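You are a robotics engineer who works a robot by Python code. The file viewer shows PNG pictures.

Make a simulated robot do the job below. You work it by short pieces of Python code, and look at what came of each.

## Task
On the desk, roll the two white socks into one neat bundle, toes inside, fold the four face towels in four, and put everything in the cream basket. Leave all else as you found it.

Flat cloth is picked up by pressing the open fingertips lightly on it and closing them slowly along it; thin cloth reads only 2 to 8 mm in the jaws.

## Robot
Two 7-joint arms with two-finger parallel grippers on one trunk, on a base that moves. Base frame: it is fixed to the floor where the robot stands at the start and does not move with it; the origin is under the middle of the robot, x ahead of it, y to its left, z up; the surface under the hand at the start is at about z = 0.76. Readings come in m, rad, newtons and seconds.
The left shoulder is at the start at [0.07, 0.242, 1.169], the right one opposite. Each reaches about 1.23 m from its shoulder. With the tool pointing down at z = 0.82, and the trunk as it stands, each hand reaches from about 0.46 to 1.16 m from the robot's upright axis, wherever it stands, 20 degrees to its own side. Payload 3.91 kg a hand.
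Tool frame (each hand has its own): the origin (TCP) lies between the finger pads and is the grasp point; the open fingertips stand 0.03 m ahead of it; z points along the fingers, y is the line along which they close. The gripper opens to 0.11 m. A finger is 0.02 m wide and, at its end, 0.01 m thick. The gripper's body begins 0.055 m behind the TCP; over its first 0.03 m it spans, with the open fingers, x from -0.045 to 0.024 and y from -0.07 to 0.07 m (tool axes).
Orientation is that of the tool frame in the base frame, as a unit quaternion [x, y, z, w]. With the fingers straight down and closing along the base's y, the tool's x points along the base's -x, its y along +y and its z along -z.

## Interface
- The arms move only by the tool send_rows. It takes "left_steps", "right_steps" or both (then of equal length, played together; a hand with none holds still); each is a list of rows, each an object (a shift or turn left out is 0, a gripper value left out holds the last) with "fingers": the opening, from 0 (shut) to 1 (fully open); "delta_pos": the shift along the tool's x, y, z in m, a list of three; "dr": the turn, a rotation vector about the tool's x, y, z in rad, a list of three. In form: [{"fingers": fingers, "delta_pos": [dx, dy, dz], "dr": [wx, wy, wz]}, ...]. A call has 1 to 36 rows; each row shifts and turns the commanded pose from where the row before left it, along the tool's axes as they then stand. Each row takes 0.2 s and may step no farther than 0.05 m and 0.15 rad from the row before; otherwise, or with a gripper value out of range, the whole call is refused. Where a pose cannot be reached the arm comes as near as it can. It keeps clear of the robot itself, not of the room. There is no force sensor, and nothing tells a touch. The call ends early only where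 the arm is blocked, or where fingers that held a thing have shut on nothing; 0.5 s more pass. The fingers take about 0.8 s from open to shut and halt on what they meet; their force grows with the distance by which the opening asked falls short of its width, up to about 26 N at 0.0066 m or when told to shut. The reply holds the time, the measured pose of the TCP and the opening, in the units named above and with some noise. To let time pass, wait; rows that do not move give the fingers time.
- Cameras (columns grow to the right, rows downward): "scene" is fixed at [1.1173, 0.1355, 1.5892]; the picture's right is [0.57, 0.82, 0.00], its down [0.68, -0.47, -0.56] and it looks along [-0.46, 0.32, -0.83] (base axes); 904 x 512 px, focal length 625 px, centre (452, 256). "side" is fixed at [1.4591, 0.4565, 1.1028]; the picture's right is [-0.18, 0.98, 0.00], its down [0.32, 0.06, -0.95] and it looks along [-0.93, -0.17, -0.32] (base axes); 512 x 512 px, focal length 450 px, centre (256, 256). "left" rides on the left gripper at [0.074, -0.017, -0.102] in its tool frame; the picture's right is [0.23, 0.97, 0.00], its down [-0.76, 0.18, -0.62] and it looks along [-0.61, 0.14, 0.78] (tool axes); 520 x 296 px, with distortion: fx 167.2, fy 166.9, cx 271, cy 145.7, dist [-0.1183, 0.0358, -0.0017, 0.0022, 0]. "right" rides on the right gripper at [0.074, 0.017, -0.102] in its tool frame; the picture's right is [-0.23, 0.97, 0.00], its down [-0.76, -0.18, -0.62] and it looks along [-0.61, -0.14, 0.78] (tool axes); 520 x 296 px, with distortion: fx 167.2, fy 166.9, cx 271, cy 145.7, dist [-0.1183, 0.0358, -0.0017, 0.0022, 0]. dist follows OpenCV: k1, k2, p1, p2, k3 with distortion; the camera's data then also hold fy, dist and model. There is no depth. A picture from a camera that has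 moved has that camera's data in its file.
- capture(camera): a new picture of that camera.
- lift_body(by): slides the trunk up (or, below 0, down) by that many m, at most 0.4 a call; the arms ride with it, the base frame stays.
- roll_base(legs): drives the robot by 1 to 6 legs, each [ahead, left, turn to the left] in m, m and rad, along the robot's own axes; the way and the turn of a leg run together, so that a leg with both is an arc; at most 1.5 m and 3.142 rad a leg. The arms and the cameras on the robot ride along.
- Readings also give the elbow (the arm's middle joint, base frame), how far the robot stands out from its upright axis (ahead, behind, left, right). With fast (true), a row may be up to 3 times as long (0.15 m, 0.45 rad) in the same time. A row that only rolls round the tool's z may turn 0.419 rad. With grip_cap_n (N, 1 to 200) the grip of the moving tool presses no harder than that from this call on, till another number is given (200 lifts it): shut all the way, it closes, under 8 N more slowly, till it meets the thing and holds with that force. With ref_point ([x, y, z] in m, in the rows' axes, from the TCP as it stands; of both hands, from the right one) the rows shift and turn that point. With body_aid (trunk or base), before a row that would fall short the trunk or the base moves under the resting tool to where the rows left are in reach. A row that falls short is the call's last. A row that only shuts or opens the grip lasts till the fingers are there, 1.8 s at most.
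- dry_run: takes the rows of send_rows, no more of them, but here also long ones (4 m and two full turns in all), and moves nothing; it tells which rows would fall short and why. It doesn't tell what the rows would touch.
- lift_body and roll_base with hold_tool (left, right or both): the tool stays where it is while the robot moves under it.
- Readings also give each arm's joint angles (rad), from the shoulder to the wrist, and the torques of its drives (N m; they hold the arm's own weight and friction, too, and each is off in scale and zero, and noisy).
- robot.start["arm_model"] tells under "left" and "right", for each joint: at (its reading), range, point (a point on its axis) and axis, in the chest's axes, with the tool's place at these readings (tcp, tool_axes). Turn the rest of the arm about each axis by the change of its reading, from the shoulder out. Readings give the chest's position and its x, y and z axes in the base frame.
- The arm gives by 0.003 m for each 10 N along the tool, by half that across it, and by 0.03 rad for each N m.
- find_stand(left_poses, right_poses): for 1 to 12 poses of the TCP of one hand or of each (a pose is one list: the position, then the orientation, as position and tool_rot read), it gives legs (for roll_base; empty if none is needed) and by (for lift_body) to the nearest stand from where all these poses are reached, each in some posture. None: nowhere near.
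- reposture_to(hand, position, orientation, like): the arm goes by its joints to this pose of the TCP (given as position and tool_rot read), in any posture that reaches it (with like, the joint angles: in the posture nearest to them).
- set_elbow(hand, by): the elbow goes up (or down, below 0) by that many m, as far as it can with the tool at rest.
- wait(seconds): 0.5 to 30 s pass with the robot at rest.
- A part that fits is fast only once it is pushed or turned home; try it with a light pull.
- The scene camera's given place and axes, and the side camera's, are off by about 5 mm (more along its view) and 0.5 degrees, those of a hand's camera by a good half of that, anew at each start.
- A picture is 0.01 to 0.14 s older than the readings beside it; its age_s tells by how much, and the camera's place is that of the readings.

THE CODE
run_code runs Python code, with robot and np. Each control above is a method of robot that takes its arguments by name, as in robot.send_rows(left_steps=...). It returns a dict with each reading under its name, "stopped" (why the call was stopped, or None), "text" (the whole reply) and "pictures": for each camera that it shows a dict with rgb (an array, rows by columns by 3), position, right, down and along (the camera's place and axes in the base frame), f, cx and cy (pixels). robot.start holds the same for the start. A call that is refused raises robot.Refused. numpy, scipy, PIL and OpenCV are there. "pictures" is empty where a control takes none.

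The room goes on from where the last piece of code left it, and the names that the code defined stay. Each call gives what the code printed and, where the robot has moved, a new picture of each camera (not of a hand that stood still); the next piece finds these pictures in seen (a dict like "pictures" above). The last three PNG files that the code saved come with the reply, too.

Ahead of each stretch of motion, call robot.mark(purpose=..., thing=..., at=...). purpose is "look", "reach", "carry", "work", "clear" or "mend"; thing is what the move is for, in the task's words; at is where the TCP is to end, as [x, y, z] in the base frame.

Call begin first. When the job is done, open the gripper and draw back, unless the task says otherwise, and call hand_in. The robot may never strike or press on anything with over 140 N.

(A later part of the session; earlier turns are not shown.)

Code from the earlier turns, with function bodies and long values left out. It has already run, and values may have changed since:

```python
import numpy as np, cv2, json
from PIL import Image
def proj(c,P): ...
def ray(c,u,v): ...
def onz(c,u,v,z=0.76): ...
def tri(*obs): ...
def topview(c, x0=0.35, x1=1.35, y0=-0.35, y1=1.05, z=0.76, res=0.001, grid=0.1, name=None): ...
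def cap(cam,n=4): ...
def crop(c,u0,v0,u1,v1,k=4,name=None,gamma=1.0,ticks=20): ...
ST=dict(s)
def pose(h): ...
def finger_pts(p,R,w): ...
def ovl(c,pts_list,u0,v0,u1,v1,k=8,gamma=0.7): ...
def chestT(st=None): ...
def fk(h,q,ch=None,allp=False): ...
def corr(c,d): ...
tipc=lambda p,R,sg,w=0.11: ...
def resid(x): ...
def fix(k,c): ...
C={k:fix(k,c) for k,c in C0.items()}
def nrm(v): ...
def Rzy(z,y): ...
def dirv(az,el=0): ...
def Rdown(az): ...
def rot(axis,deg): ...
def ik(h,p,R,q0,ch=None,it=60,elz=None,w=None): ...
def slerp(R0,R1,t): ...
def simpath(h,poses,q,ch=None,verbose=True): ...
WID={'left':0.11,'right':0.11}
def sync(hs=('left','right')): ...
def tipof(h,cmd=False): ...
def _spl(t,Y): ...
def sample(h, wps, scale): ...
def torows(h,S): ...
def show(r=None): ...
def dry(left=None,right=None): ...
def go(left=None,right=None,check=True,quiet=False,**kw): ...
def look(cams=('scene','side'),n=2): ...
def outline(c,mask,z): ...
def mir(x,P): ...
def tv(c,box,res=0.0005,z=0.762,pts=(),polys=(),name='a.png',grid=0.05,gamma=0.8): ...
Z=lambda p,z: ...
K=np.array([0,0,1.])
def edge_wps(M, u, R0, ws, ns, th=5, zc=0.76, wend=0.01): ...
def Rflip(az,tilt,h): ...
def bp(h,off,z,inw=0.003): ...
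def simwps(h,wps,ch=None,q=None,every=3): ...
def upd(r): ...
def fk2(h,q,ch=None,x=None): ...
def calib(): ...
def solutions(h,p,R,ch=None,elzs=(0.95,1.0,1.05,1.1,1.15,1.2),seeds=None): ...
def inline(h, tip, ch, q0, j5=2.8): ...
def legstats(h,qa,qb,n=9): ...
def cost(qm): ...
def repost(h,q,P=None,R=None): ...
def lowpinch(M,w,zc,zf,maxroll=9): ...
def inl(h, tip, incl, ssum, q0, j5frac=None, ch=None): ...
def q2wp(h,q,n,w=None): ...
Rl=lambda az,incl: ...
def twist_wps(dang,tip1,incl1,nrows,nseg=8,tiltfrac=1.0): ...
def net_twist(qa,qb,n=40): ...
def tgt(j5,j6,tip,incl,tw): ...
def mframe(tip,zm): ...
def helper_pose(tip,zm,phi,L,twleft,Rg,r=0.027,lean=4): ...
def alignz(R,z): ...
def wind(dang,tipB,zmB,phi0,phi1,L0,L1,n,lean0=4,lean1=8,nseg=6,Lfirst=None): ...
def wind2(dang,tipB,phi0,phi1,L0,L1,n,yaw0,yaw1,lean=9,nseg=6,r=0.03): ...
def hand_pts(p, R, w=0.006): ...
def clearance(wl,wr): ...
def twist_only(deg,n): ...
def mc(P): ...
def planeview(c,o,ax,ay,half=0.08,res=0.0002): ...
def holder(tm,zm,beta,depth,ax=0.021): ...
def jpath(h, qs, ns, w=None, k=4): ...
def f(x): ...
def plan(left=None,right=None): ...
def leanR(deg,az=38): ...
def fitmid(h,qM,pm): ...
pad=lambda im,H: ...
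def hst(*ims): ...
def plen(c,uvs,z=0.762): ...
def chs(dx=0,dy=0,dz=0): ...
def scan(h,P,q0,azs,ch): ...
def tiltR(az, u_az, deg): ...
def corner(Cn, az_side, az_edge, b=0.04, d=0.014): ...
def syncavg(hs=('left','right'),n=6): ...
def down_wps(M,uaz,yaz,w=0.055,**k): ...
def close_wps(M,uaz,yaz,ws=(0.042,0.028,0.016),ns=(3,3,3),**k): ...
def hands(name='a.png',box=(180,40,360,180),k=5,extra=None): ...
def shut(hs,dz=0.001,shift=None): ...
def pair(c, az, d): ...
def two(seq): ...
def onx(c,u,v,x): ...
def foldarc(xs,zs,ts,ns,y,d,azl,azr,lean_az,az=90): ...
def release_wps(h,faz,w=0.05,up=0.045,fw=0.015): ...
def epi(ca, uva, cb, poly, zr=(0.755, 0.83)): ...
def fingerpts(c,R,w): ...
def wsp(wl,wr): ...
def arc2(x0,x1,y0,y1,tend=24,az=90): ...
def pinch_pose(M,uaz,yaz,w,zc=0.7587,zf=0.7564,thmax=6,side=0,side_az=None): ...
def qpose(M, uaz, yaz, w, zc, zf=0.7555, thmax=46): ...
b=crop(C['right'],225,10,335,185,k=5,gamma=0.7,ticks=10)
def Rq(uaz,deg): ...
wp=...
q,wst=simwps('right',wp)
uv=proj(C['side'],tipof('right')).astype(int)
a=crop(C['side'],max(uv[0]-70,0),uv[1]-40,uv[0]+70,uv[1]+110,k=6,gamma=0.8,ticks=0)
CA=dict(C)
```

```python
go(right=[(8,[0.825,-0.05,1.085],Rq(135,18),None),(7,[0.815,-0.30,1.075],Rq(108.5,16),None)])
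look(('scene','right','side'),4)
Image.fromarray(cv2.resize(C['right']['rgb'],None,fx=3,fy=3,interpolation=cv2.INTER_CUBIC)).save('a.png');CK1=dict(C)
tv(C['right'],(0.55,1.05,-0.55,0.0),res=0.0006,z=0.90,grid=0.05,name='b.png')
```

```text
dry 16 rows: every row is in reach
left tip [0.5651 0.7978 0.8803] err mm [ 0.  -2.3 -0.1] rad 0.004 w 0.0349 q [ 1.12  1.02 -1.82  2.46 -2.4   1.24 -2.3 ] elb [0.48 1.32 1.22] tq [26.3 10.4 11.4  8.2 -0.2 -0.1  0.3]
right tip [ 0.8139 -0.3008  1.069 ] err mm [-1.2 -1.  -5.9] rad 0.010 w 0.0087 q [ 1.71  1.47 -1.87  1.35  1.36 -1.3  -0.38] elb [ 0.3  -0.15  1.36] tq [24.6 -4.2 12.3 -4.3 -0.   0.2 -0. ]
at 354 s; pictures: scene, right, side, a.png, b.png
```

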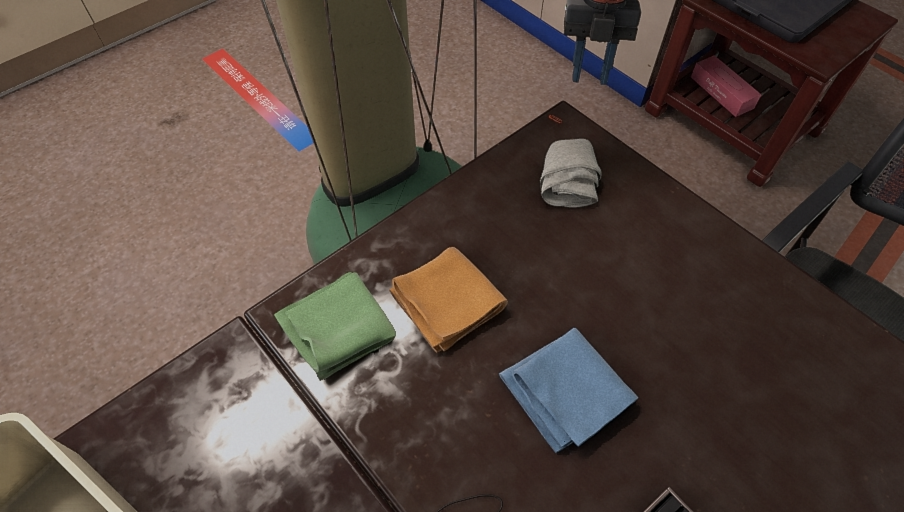

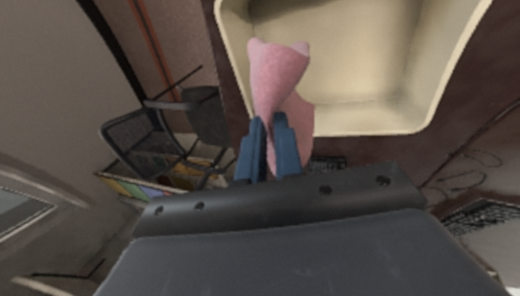

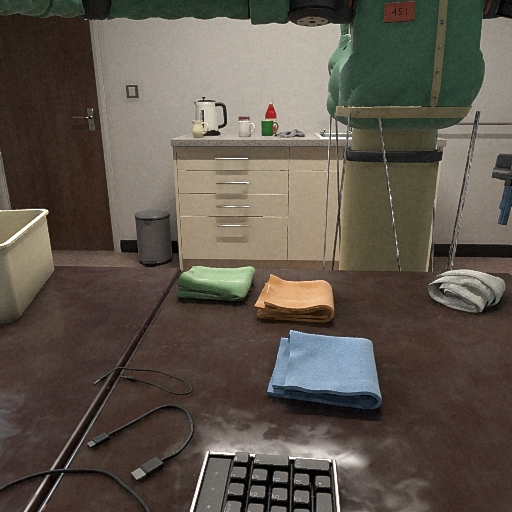

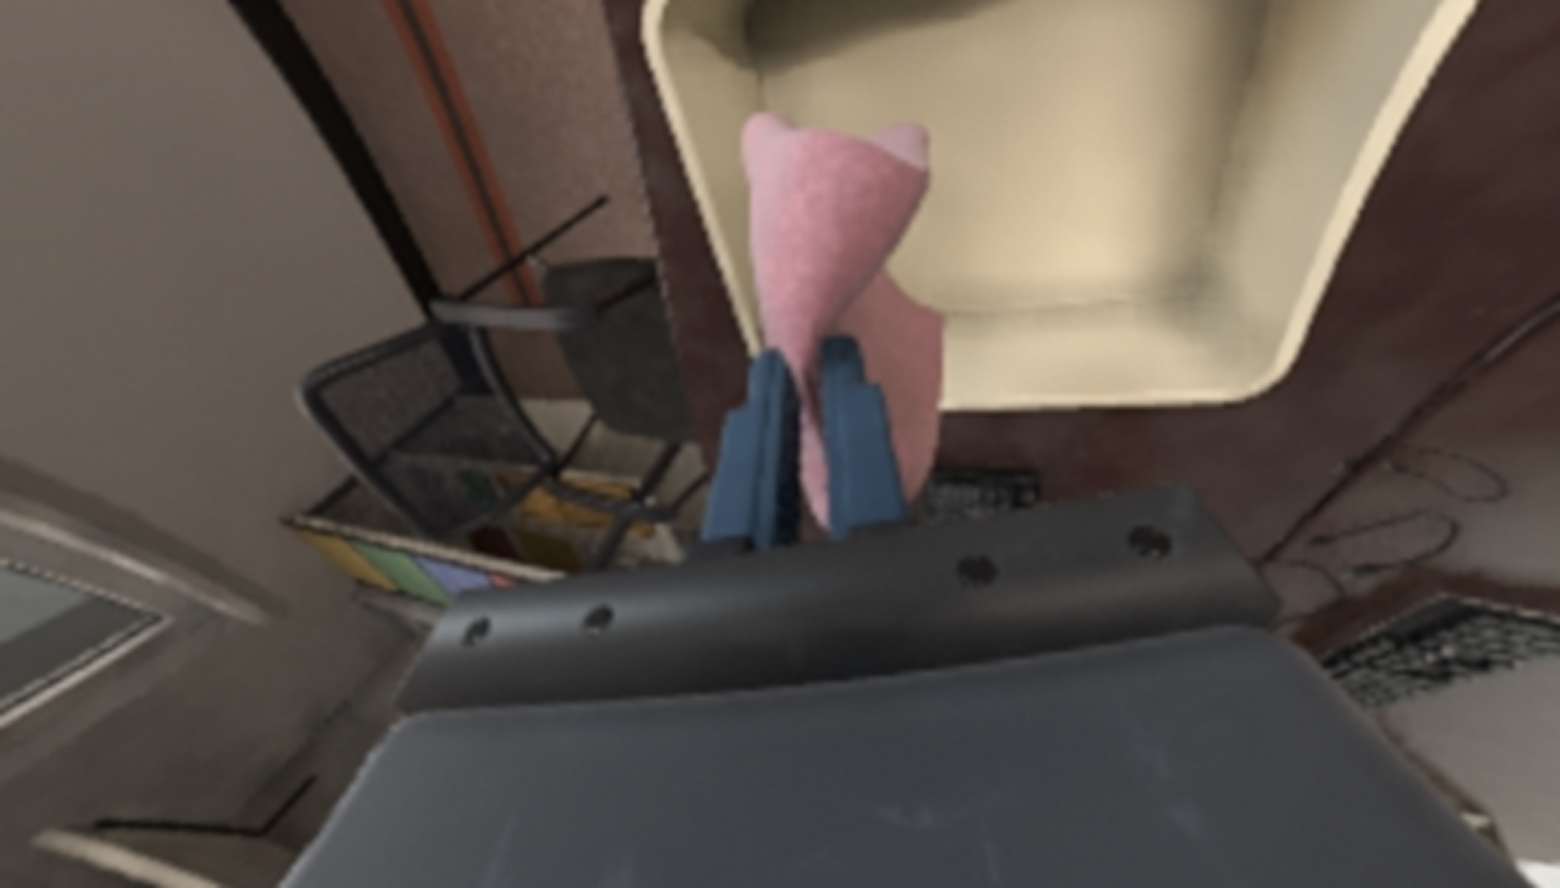

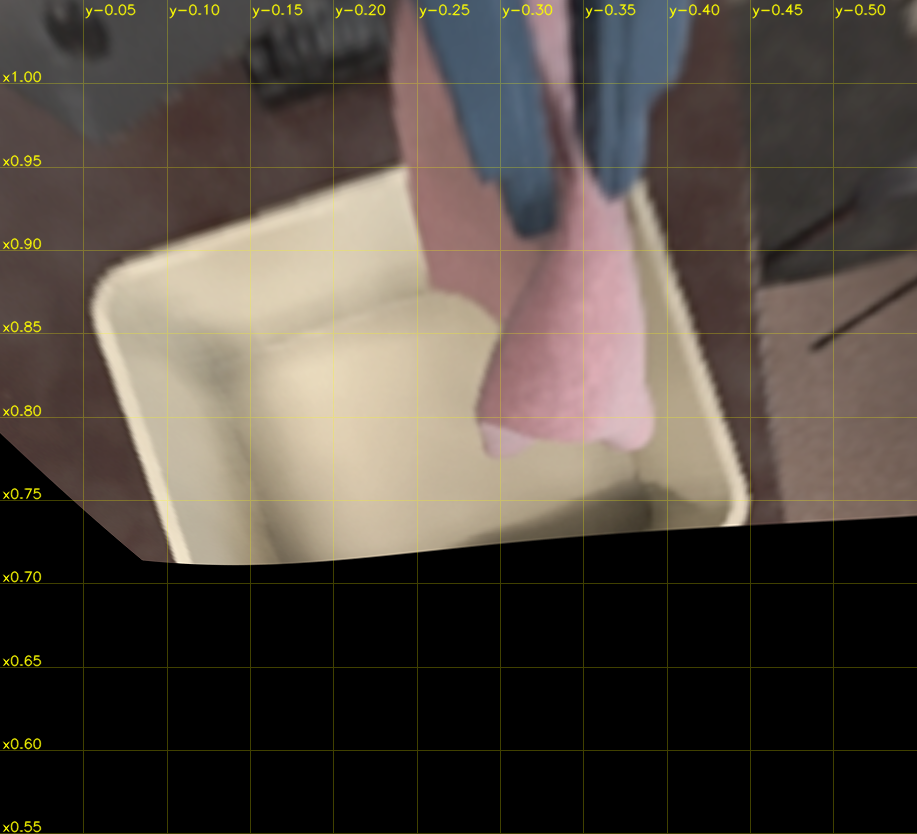

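```python
BA=dirv(19);BB=dirv(109);B0=np.array([0.808,-0.2526,0])
def bp(a,b,z): return B0+a*BA+b*BB+K*z
def bq(P): d=np.array(P)-B0;return np.round([d@BA,d@BB,d[2]],4)
def bv(c,z,res=0.0005,name=None,gamma=1.0,box=(-0.17,0.17,-0.2,0.2),grid=0.02):
    a0,a1,b0,b1=box;A_=np.arange(a1,a0,-res);B_=np.arange(b1,b0,-res)
    P=B0+A_[:,None,None]*BA+B_[None,:,None]*BB+K*z
    uv=proj(c,P);uv=np.nan_to_num(uv,nan=-1).astype(np.float32)
    im=cv2.remap(c['rgb'],uv[...,0],uv[...,1],cv2.INTER_CUBIC);im=np.ascontiguousarray((255*(im/255.)**gamma).astype(np.uint8));ov=im.copy()
    for t in np.arange(-0.3,0.3,grid):
        y=int((a1-t)/res);x=int((b1-t)/res)
        cv2.line(ov,(0,y),(im.shape[1],y),(255,255,0),1);cv2.line(ov,(x,0),(x,im.shape[0]),(255,255,0),1)
    im=cv2.addWeighted(im,0.8,ov,0.2,0)
    for t in np.arange(-0.3,0.3,grid*2):
        y=int((a1-t)/res);x=int((b1-t)/res)
        cv2.putText(im,'a%.2f'%t,(2,y-2),0,0.4,(255,0,0),1,cv2.LINE_AA);cv2.putText(im,'b%.2f'%t,(x+2,12),0,0.4,(255,0,0),1,cv2.LINE_AA)
    if name: Image.fromarray(im).save(name)
    return im
Image.fromarray(hst(bv(C['right'],0.90),bv(C['right'],0.762,gamma=1.5))).save('a.png')
Image.fromarray(hst(bv(C['scene'],0.90),bv(C['side'],0.90))).save('b.png')
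print(bq(tipof('right')),bq(C['right']['position']))
```

```text
[-0.0101 -0.0475  1.069 ] [-0.0838  0.0037  1.1914]
at 354 s; pictures: a.png, b.png
```

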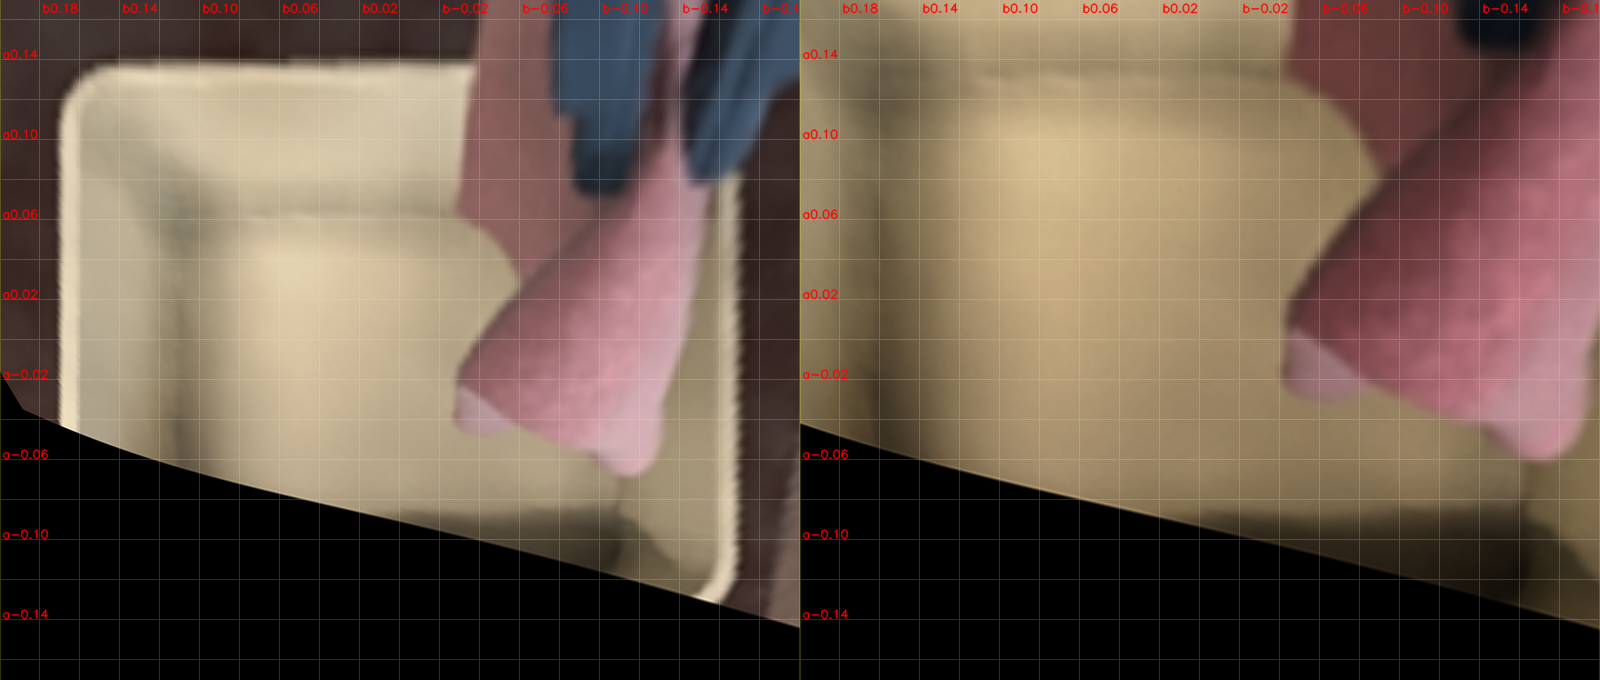

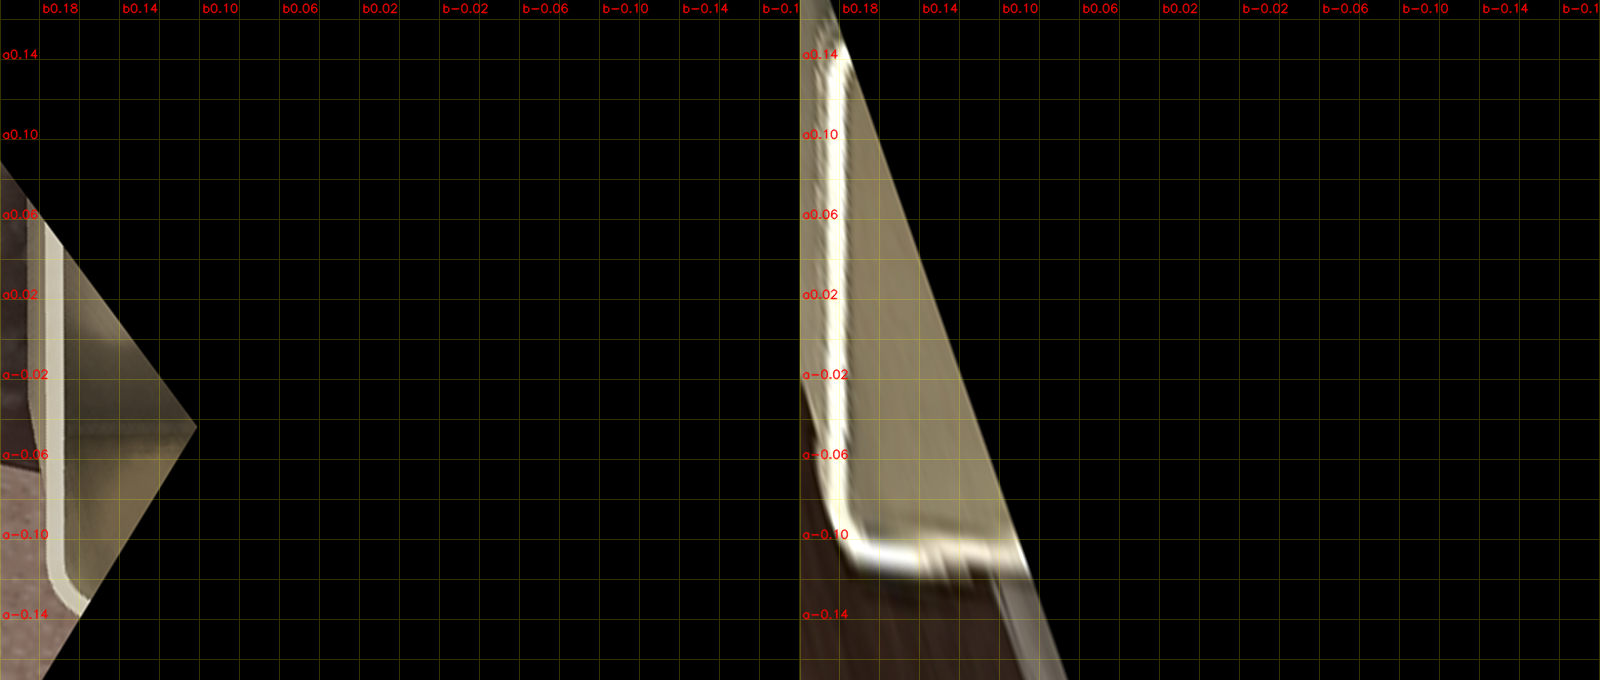

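```python
c=CA['side'];uv0=proj(c,[0.8352,0.2979,1.0365]).astype(int);o=np.array([uv0[0]-70,uv0[1]-40])
for nm,(a_,b_),x in [('tip',(420,240),0.84),('bottom half',(450,797),0.82),('inner top',(500,708),0.86),('outer top',(500,622),0.87),('spine',(420,172),0.833)]:
    print(nm,np.round(onx(c,*(o+np.array([a_,b_])/6-0.5),x),4))
print(tri((CA['side'],*(o+np.array([258,760])/6-0.5)),(CA['right'],180+(1495-840)/5,190/5)))
print(tri((CA['side'],*(o+np.array([168,667])/6-0.5)),(CA['right'],180+(1205-840)/5,192/5)))
def bclear(tip,R,w=0.01):
    P,r=hand_pts(np.array(tip),R,w);P=np.vstack([P,tip-0.28*R[:,2]]);r=np.r_[r,0.06];out=[]
    for p_,r_ in zip(P,r):
        a,b,z=bq(p_);zz=min(z,0.895);t=(0.895-zz)/0.13*0.01
        dh=min(0.128-t-abs(a),0.162-t-abs(b));out.append((np.hypot(dh,z-zz) if dh>0 else z-0.895)-r_)
    return round(min(out),3)
sync(['right'])
LAY=[(-0.105,0.235,20),(-0.125,0.15,27),(-0.115,0.128,30),(-0.07,0.105,33),(-0.033,0.068,35),(-0.014,0.035,35),(-0.010,0.019,35)]
zf_=0.765
for b_,h_,dg in LAY: print(b_,h_,dg,bclear(bp(0.01,b_,zf_+h_),Rq(109,dg)),round(np.hypot(b_+0.135,h_),3))
wp=[(n,bp(0.01,b_,zf_+h_),Rq(109,dg),None) for n,(b_,h_,dg) in zip((4,4,2,3,3,2,2),LAY)]
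simwps('right',wp);dry(right=wp)
```

```text
tip [0.84   0.2983 1.039 ]
bottom half [0.82   0.2971 0.8973]
inner top [0.86   0.3198 0.9327]
outer top [0.87   0.3225 0.9561]
spine [0.833  0.297  1.0538]
(array([0.82324369, 0.24832233, 0.90588441]), array([0.0009, 0.0009]))
(array([0.88718688, 0.24793783, 0.94668459]), array([0., 0.]))
-0.105 0.235 20 0.115 0.237
-0.125 0.15 27 0.033 0.15
-0.115 0.128 30 0.032 0.13
-0.07 0.105 33 0.075 0.123
-0.033 0.068 35 0.047 0.123
-0.014 0.035 35 0.032 0.126
-0.01 0.019 35 0.025 0.126
right 2 [ 0.84 -0.33  1.05] [ 1.64  1.38 -1.92  1.2   1.38 -1.16 -0.42] err 0.000 elb [ 0.35 -0.14  1.35]
right 5 [ 0.85 -0.35  0.98] [ 1.54  1.32 -1.96  1.11  1.35 -1.   -0.38] err 0.000 elb [ 0.38 -0.13  1.34]
right 8 [ 0.85 -0.35  0.93] [ 1.47  1.29 -2.01  1.1   1.25 -0.88 -0.25] err 0.000 elb [ 0.4  -0.13  1.32]
right 11 [ 0.84 -0.32  0.9 ] [ 1.46  1.31 -2.04  1.22  1.08 -0.87 -0.05] err 0.000 elb [ 0.39 -0.13  1.32]
right 14 [ 0.83 -0.28  0.87] [ 1.43  1.32 -2.06  1.33  0.93 -0.88  0.14] err 0.000 elb [ 0.38 -0.13  1.32]
right 17 [ 0.82 -0.25  0.82] [ 1.37  1.28 -2.08  1.35  0.87 -0.86  0.27] err 0.000 elb [ 0.4  -0.13  1.3 ]
right 19 [ 0.82 -0.24  0.81] [ 1.35  1.26 -2.09  1.33  0.86 -0.84  0.3 ] err 0.000 elb [ 0.4  -0.12  1.3 ]
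dry 20 rows: every row is in reach
at 354 s; pictures: scene, side
```

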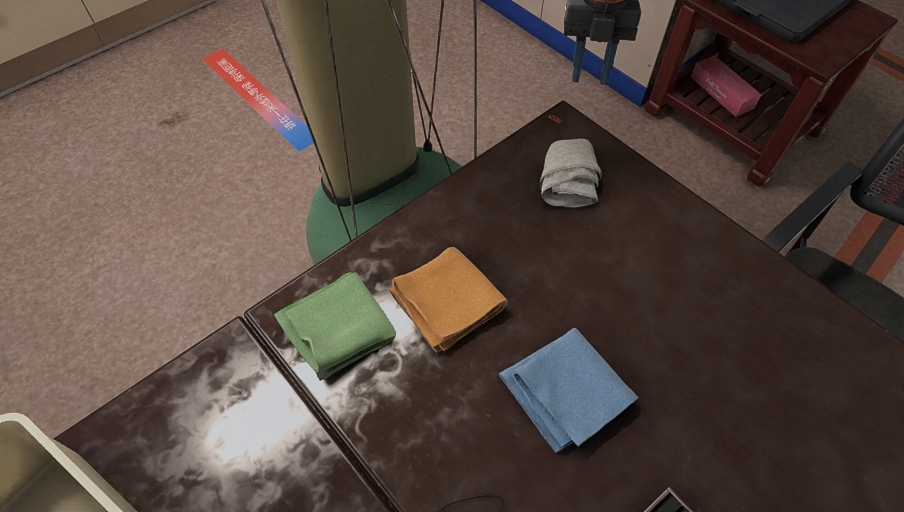

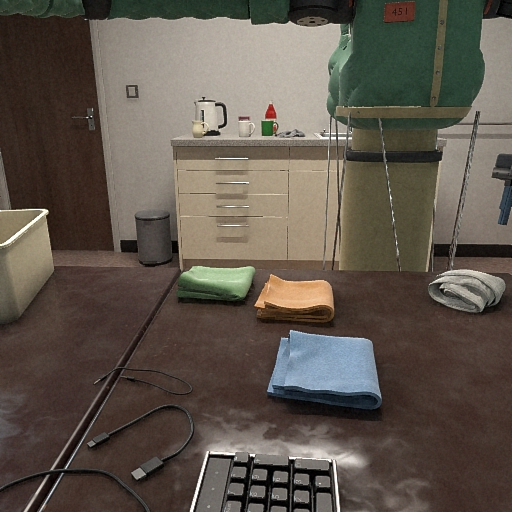

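```python
robot.mark(purpose='carry',thing='pink face towel',at=list(map(float,bp(0.01,0.0,0.81))))
LAY=[(-0.09,0.24,17),(-0.112,0.155,20),(-0.10,0.128,24)]
go(right=[(n,bp(0.01,b_,zf_+h_),Rq(109,dg),None) for n,(b_,h_,dg) in zip((3,4,2),LAY)])
look(('right',),4);CK2=dict(C)
Image.fromarray(cv2.resize(C['right']['rgb'][:200,100:460],None,fx=4,fy=4,interpolation=cv2.INTER_CUBIC)).save('a.png')
bv(C['right'],0.768,name='b.png')
```

```text
dry 9 rows: every row is in reach
left tip [0.565  0.7979 0.8803] err mm [-0.1 -2.2 -0.1] rad 0.004 w 0.0349 q [ 1.12  1.02 -1.83  2.47 -2.4   1.24 -2.3 ] elb [0.48 1.32 1.22] tq [26.   9.2 10.9  8.6 -0.  -0.1  0.3]
right tip [ 0.8496 -0.3444  0.8926] err mm [-0.3 -0.5 -0.4] rad 0.005 w 0.0087 q [ 1.48  1.3  -2.03  1.12  1.35 -0.9  -0.29] elb [ 0.39 -0.12  1.33] tq [29.5  9.4 10.  -7.6  0.   0.2 -0.1]
at 357 s; pictures: scene, right, side, a.png, b.png
```

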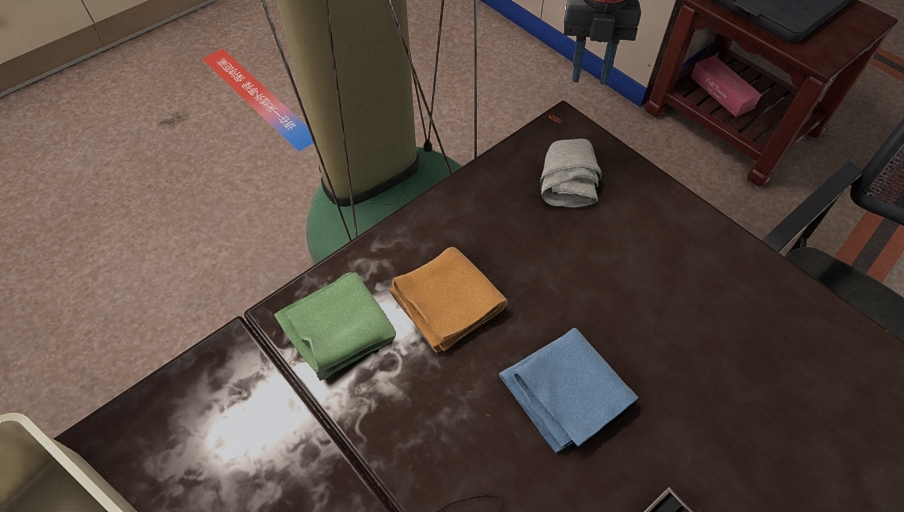

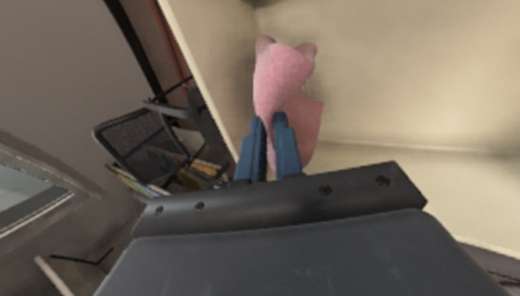

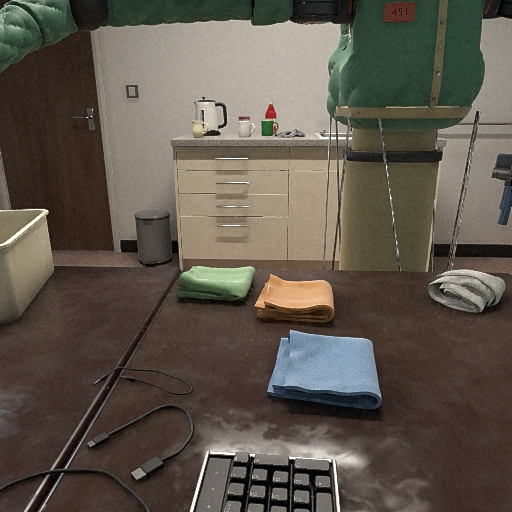

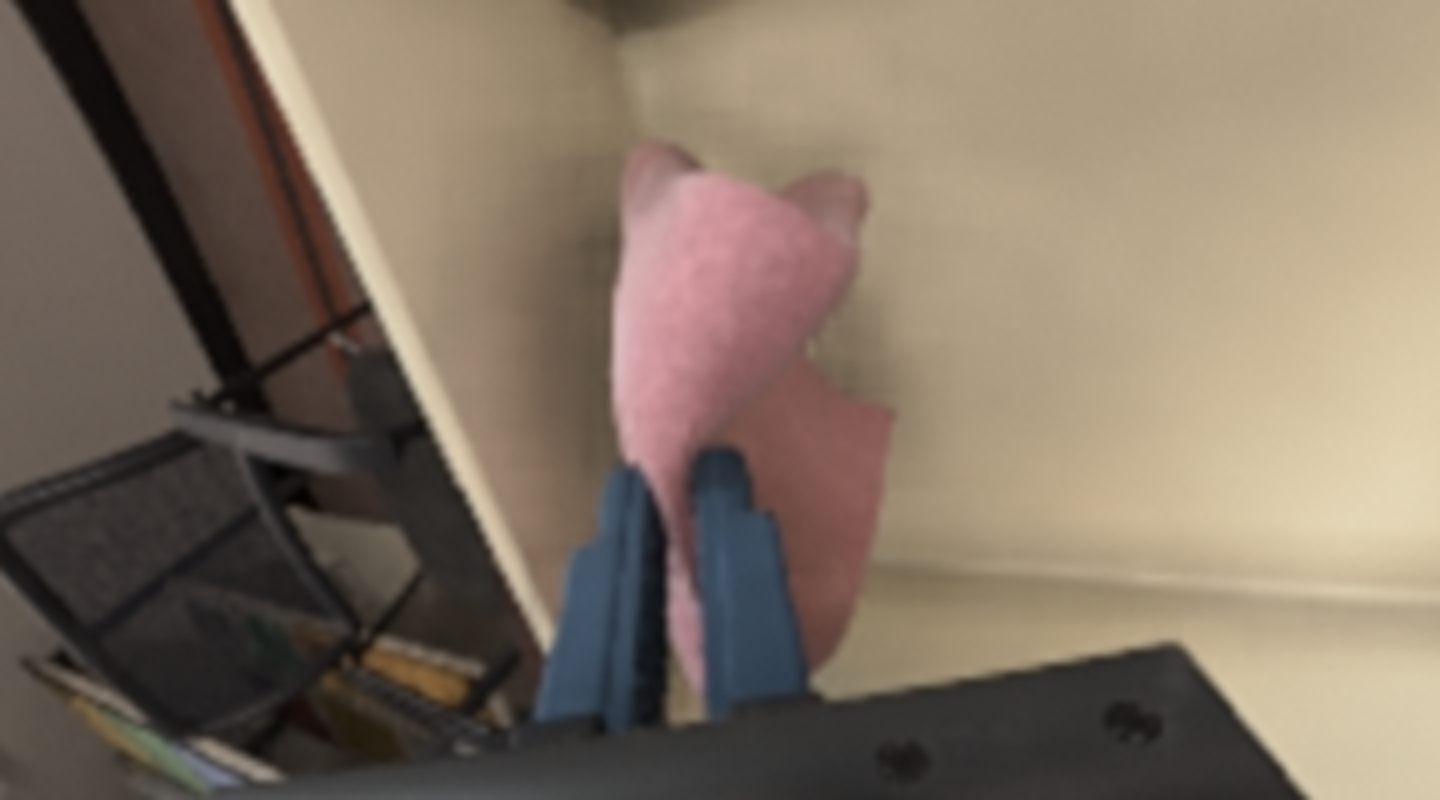

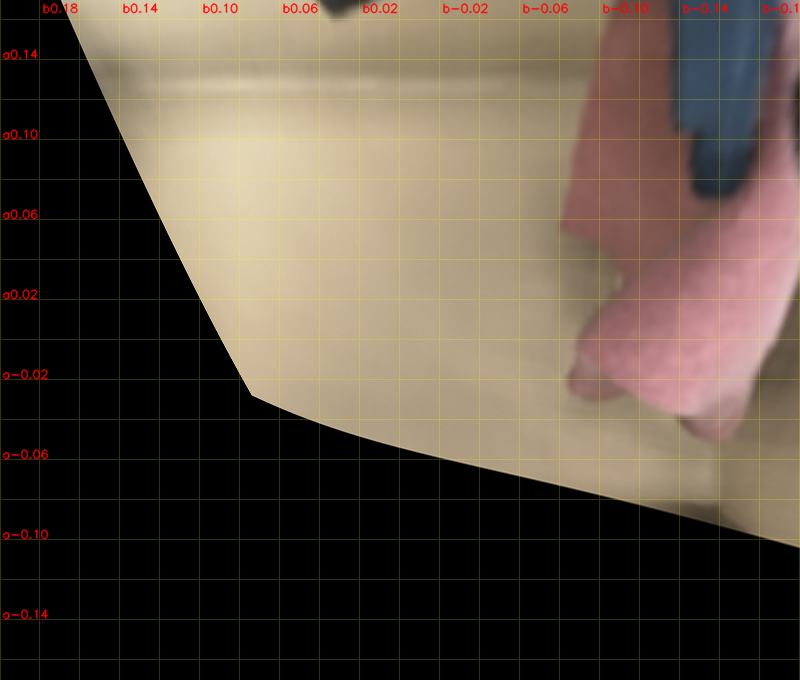

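```python
LAY=[(-0.065,0.122,26),(-0.025,0.098,28),(0.003,0.064,28),(0.016,0.036,27),(0.019,0.024,27)]
print([bclear(bp(0.01,b_,zf_+h_),Rq(109,dg)) for b_,h_,dg in LAY])
go(right=[(n,bp(0.01,b_,zf_+h_),Rq(109,dg),None) for n,(b_,h_,dg) in zip((2,2,2,2,2),LAY)])
look(('right',),4);CK3=dict(C)
Image.fromarray(cv2.resize(C['right']['rgb'][:200,100:460],None,fx=4,fy=4,interpolation=cv2.INTER_CUBIC)).save('a.png')
bv(C['right'],0.78,name='b.png')
```

```text
[np.float64(0.08), np.float64(0.076), np.float64(0.037), np.float64(0.021), np.float64(0.017)]
dry 10 rows: every row is in reach
left tip [0.5648 0.798  0.8803] err mm [-0.3 -2.1 -0.1] rad 0.004 w 0.0349 q [ 1.12  1.02 -1.83  2.47 -2.4   1.24 -2.3 ] elb [0.48 1.32 1.22] tq [25.5  8.2 11.2  8.4 -0.2 -0.1  0.4]
right tip [ 0.8112 -0.2318  0.7891] err mm [-0.  -0.4  0.1] rad 0.005 w 0.0085 q [ 1.41  1.28 -2.13  1.37  1.04 -0.83  0.17] elb [ 0.39 -0.12  1.31] tq [27.3 12.9  8.4 -6.2 -0.1  0.   0.1]
at 359 s; pictures: scene, right, side, a.png, b.png
```

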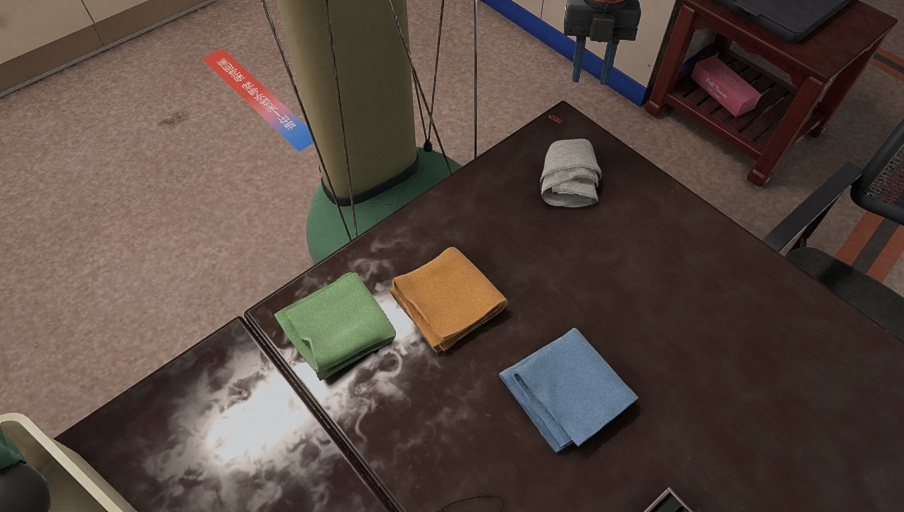

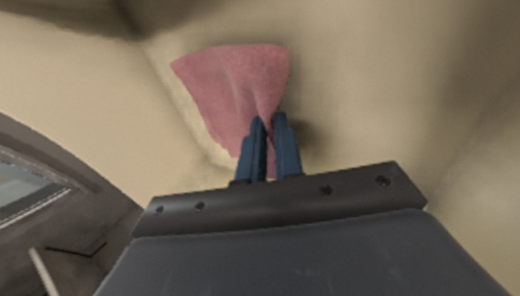

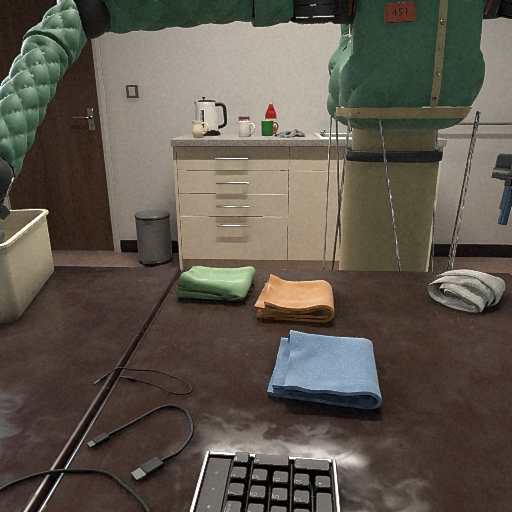

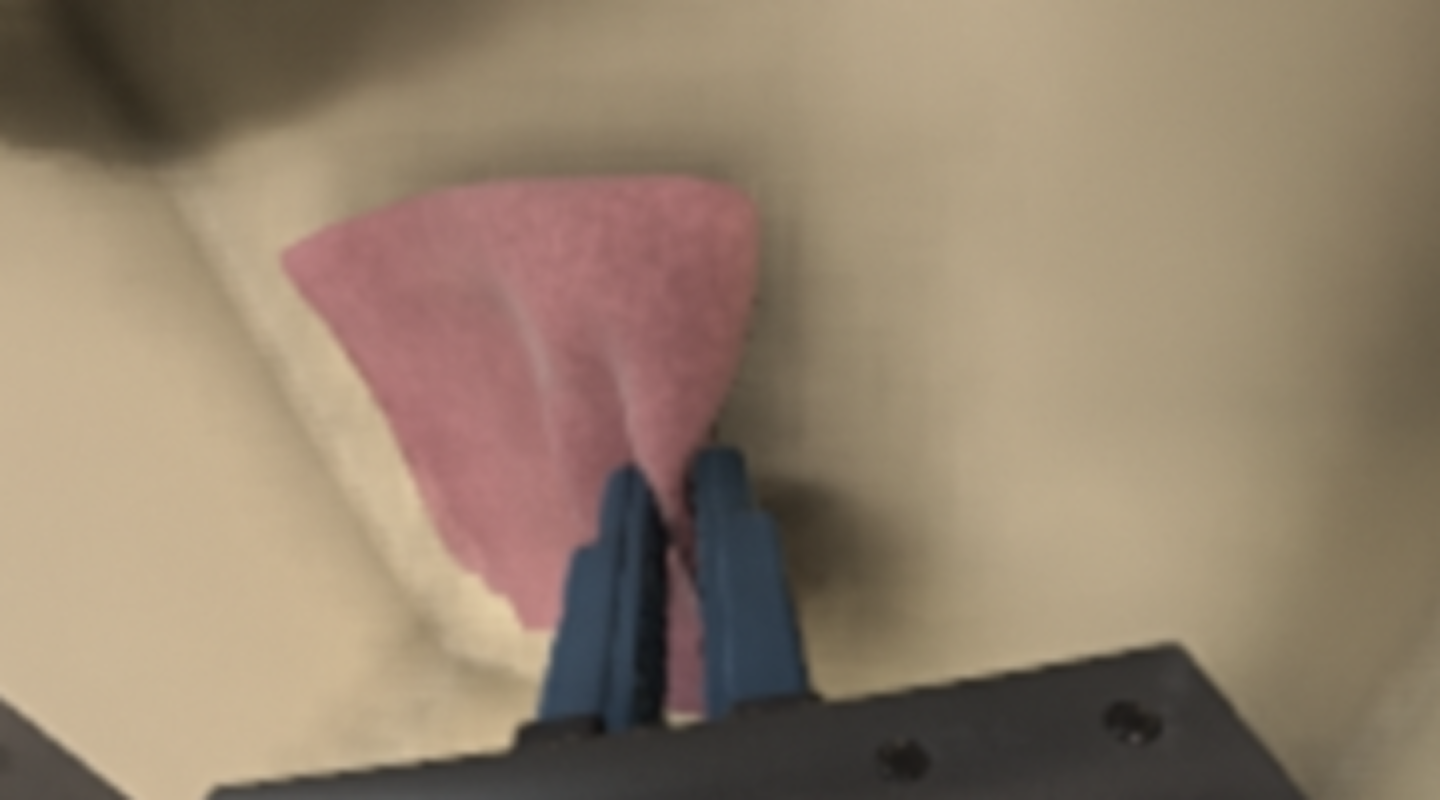

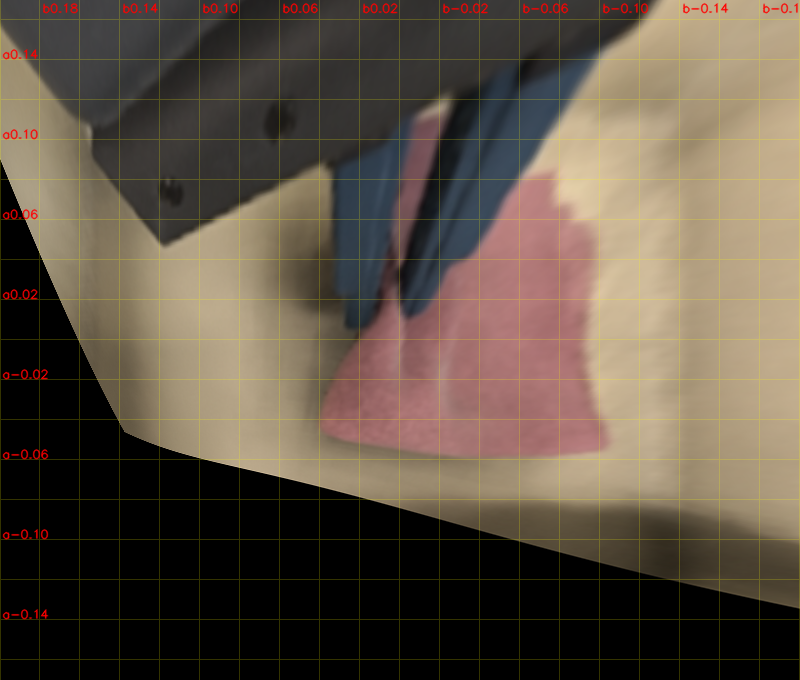

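```python
robot.mark(purpose='clear',thing='pink face towel',at=list(map(float,bp(0.02,0.05,1.0))))
WID['right']=0.012
wp=[(3,bp(0.01,0.023,0.790),Rq(109,24),0.056),(2,bp(0.01,0.037,0.825),Rq(109,20),0.058),(4,bp(0.02,0.05,0.96),Rq(107,18),0.058)]
print([bclear(w_[1],w_[2],w_[3]) for w_ in wp])
go(right=wp)
look(('right',),4);CK4=dict(C)
Image.fromarray(cv2.resize(C['right']['rgb'][:200,100:460],None,fx=4,fy=4,interpolation=cv2.INTER_CUBIC)).save('a.png')
bv(C['right'],0.783,name='b.png')
```

```text
[np.float64(0.018), np.float64(0.021), np.float64(0.087)]
dry 9 rows: every row is in reach
left tip [0.5651 0.7978 0.8801] err mm [ 0.1 -2.2 -0.2] rad 0.003 w 0.0349 q [ 1.12  1.02 -1.83  2.46 -2.4   1.24 -2.3 ] elb [0.48 1.32 1.22] tq [26.8 10.  11.4  9.2 -0.2 -0.   0.4]
right tip [ 0.8102 -0.1992  0.9599] err mm [-0.3 -0.3 -0.1] rad 0.008 w 0.0566 q [ 1.63  1.44 -2.    1.55  1.25 -1.17 -0.05] elb [ 0.31 -0.14  1.35] tq [23.   0.1 11.3 -3.2 -0.1  0.1 -0.1]
at 361 s; pictures: scene, right, side, a.png, b.png
```

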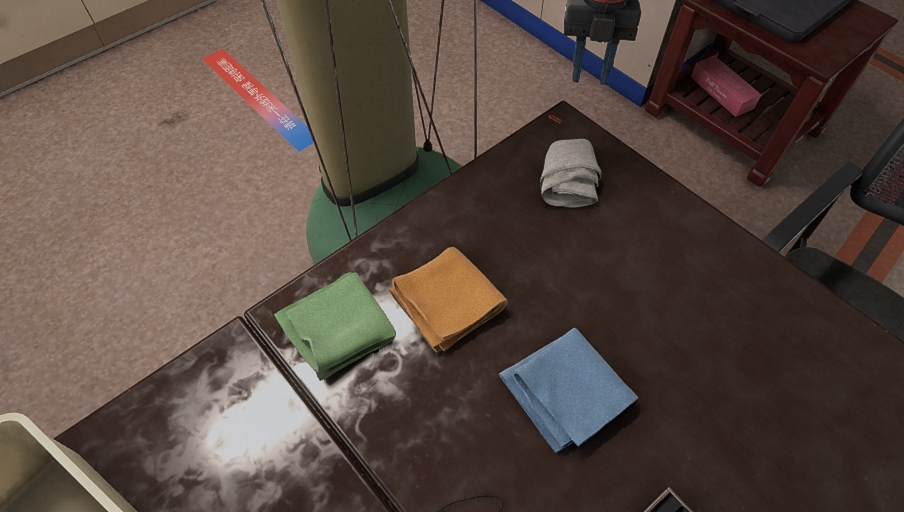

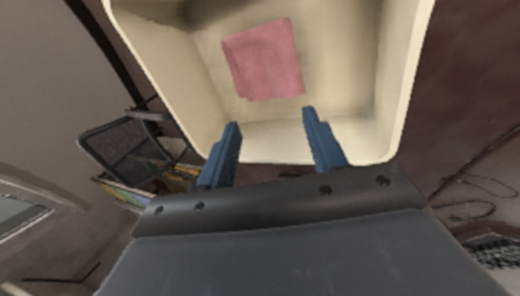

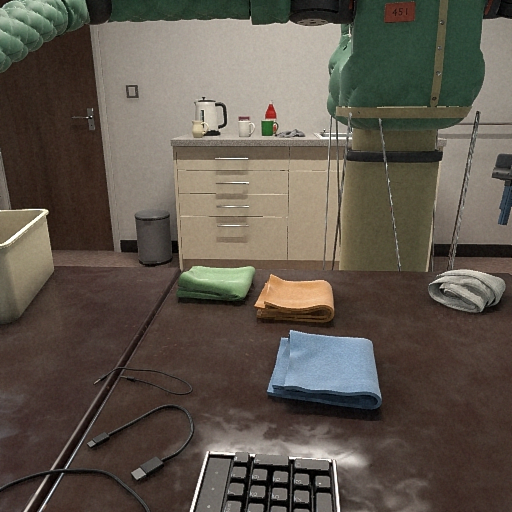

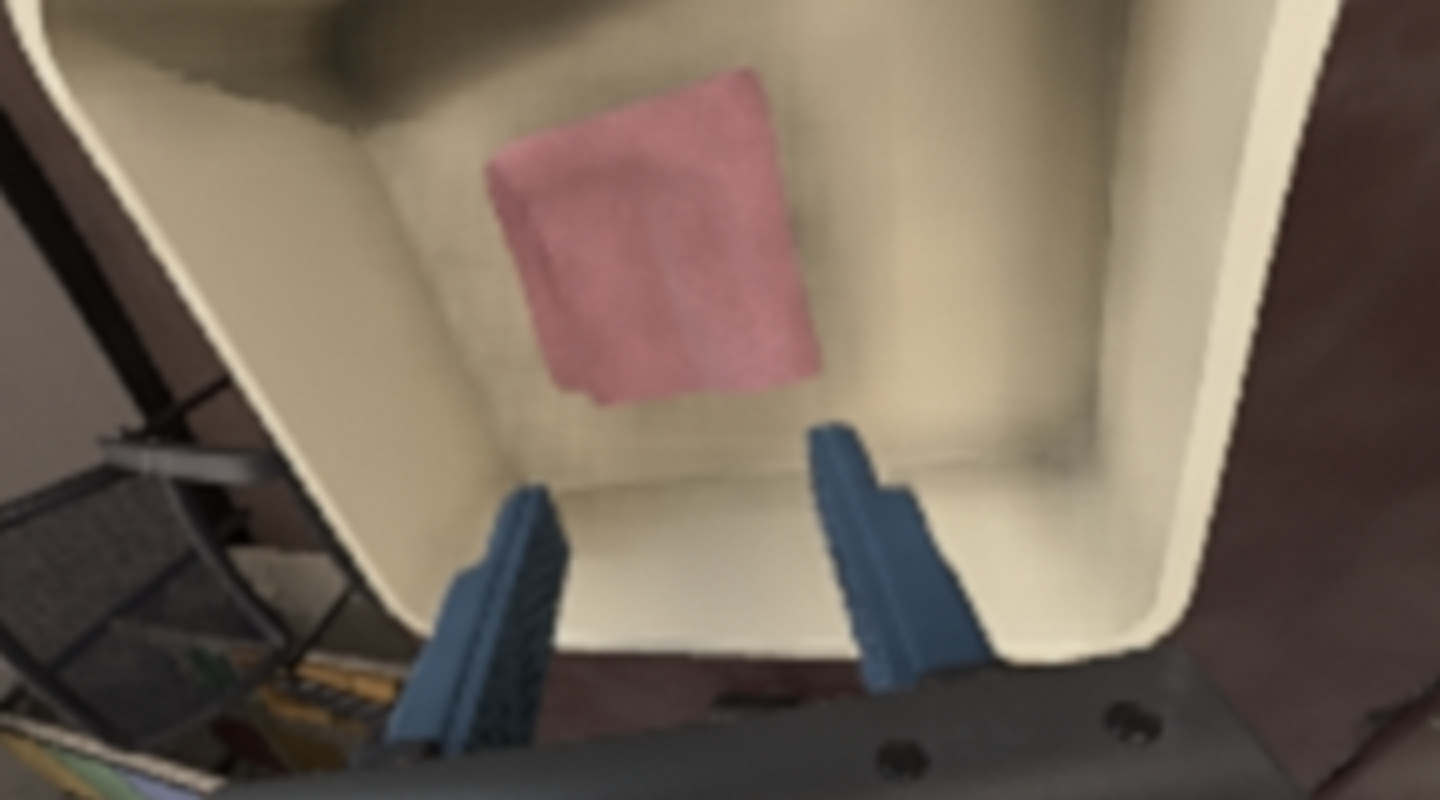

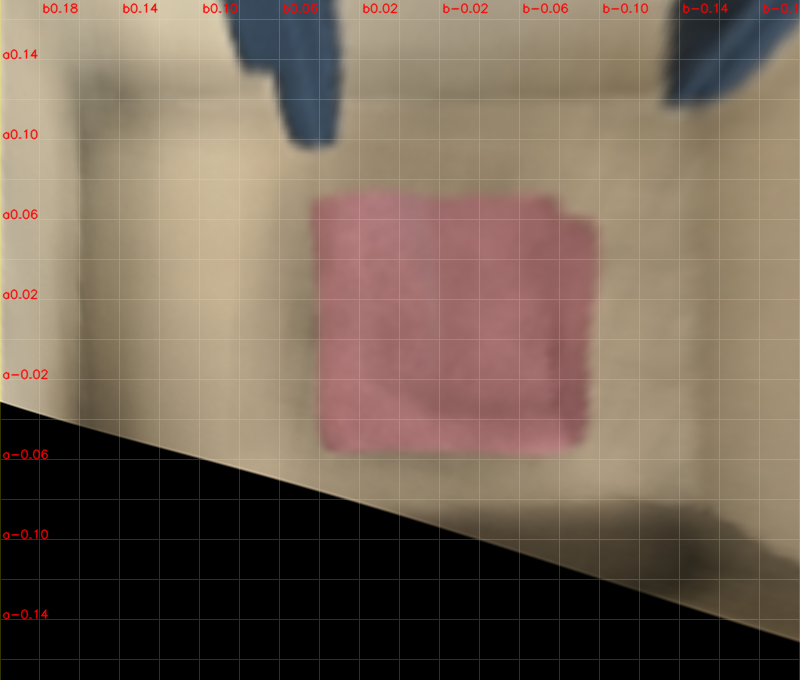

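```python
look(('scene','side'),4)
a=tv(C['scene'],(0.84,1.04,0.36,0.57),res=0.0004,z=0.778,grid=0.02,name=None)
b=tv(C['scene'],(0.57,0.82,0.14,0.50),res=0.0004,z=0.780,grid=0.02,name=None)
Image.fromarray(hst(a,b)).save('a.png')
print(np.round(onx(C['side'],381.5,400,1.003),4),np.round(onx(C['side'],334,312,0.788),4))
sync(['right'])
M=[0.934,0.470]
c0,R0=qpose(M,90,90,0.072,0.7795,0.7555)
wp=[(7,[0.87,0.15,0.97],Rq(100,18),0.065),(6,c0+[-0.005,-0.02,0.075],R0,0.072),(3,c0+[0,0,0.014],R0,0.072)]
simwps('right',wp+[(3,*qpose(M,90,90,w,0.78),w) for w in(0.055,0.043,0.033)])
```

```text
[1.003  0.5244 0.7754] [0.788  0.4675 0.781 ]
right 2 [ 0.83 -0.07  0.99] [ 1.64  1.36 -1.99  1.71  1.2  -1.26  0.22] err 0.000 elb [ 0.36 -0.14  1.35]
right 5 [0.86 0.1  1.  ] [ 1.62  1.18 -1.98  1.83  1.21 -1.37  0.56] err 0.000 elb [ 0.46 -0.1   1.35]
right 8 [0.89 0.29 0.98] [ 1.56  0.89 -1.94  1.81  1.26 -1.44  0.89] err 0.000 elb [ 0.59 -0.01  1.34]
right 11 [0.92 0.47 0.9 ] [ 1.44  0.56 -1.91  1.61  1.29 -1.43  1.14] err 0.000 elb [0.69 0.13 1.28]
right 14 [0.93 0.51 0.83] [ 1.35  0.45 -1.93  1.47  1.26 -1.38  1.15] err 0.000 elb [0.7  0.18 1.24]
right 17 [0.93 0.51 0.8 ] [ 1.33  0.41 -1.95  1.42  1.24 -1.39  1.16] err 0.000 elb [0.71 0.2  1.22]
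right 20 [0.93 0.5  0.8 ] [ 1.34  0.38 -1.99  1.4   1.22 -1.45  1.18] err 0.000 elb [0.71 0.22 1.22]
right 23 [0.93 0.5  0.8 ] [ 1.35  0.34 -2.03  1.36  1.21 -1.54  1.2 ] err 0.000 elb [0.72 0.24 1.22]
right 24 [0.93 0.5  0.8 ] [ 1.35  0.32 -2.04  1.35  1.2  -1.56  1.2 ] err 0.000 elb [0.72 0.25 1.22]
at 361 s; pictures: a.png
```

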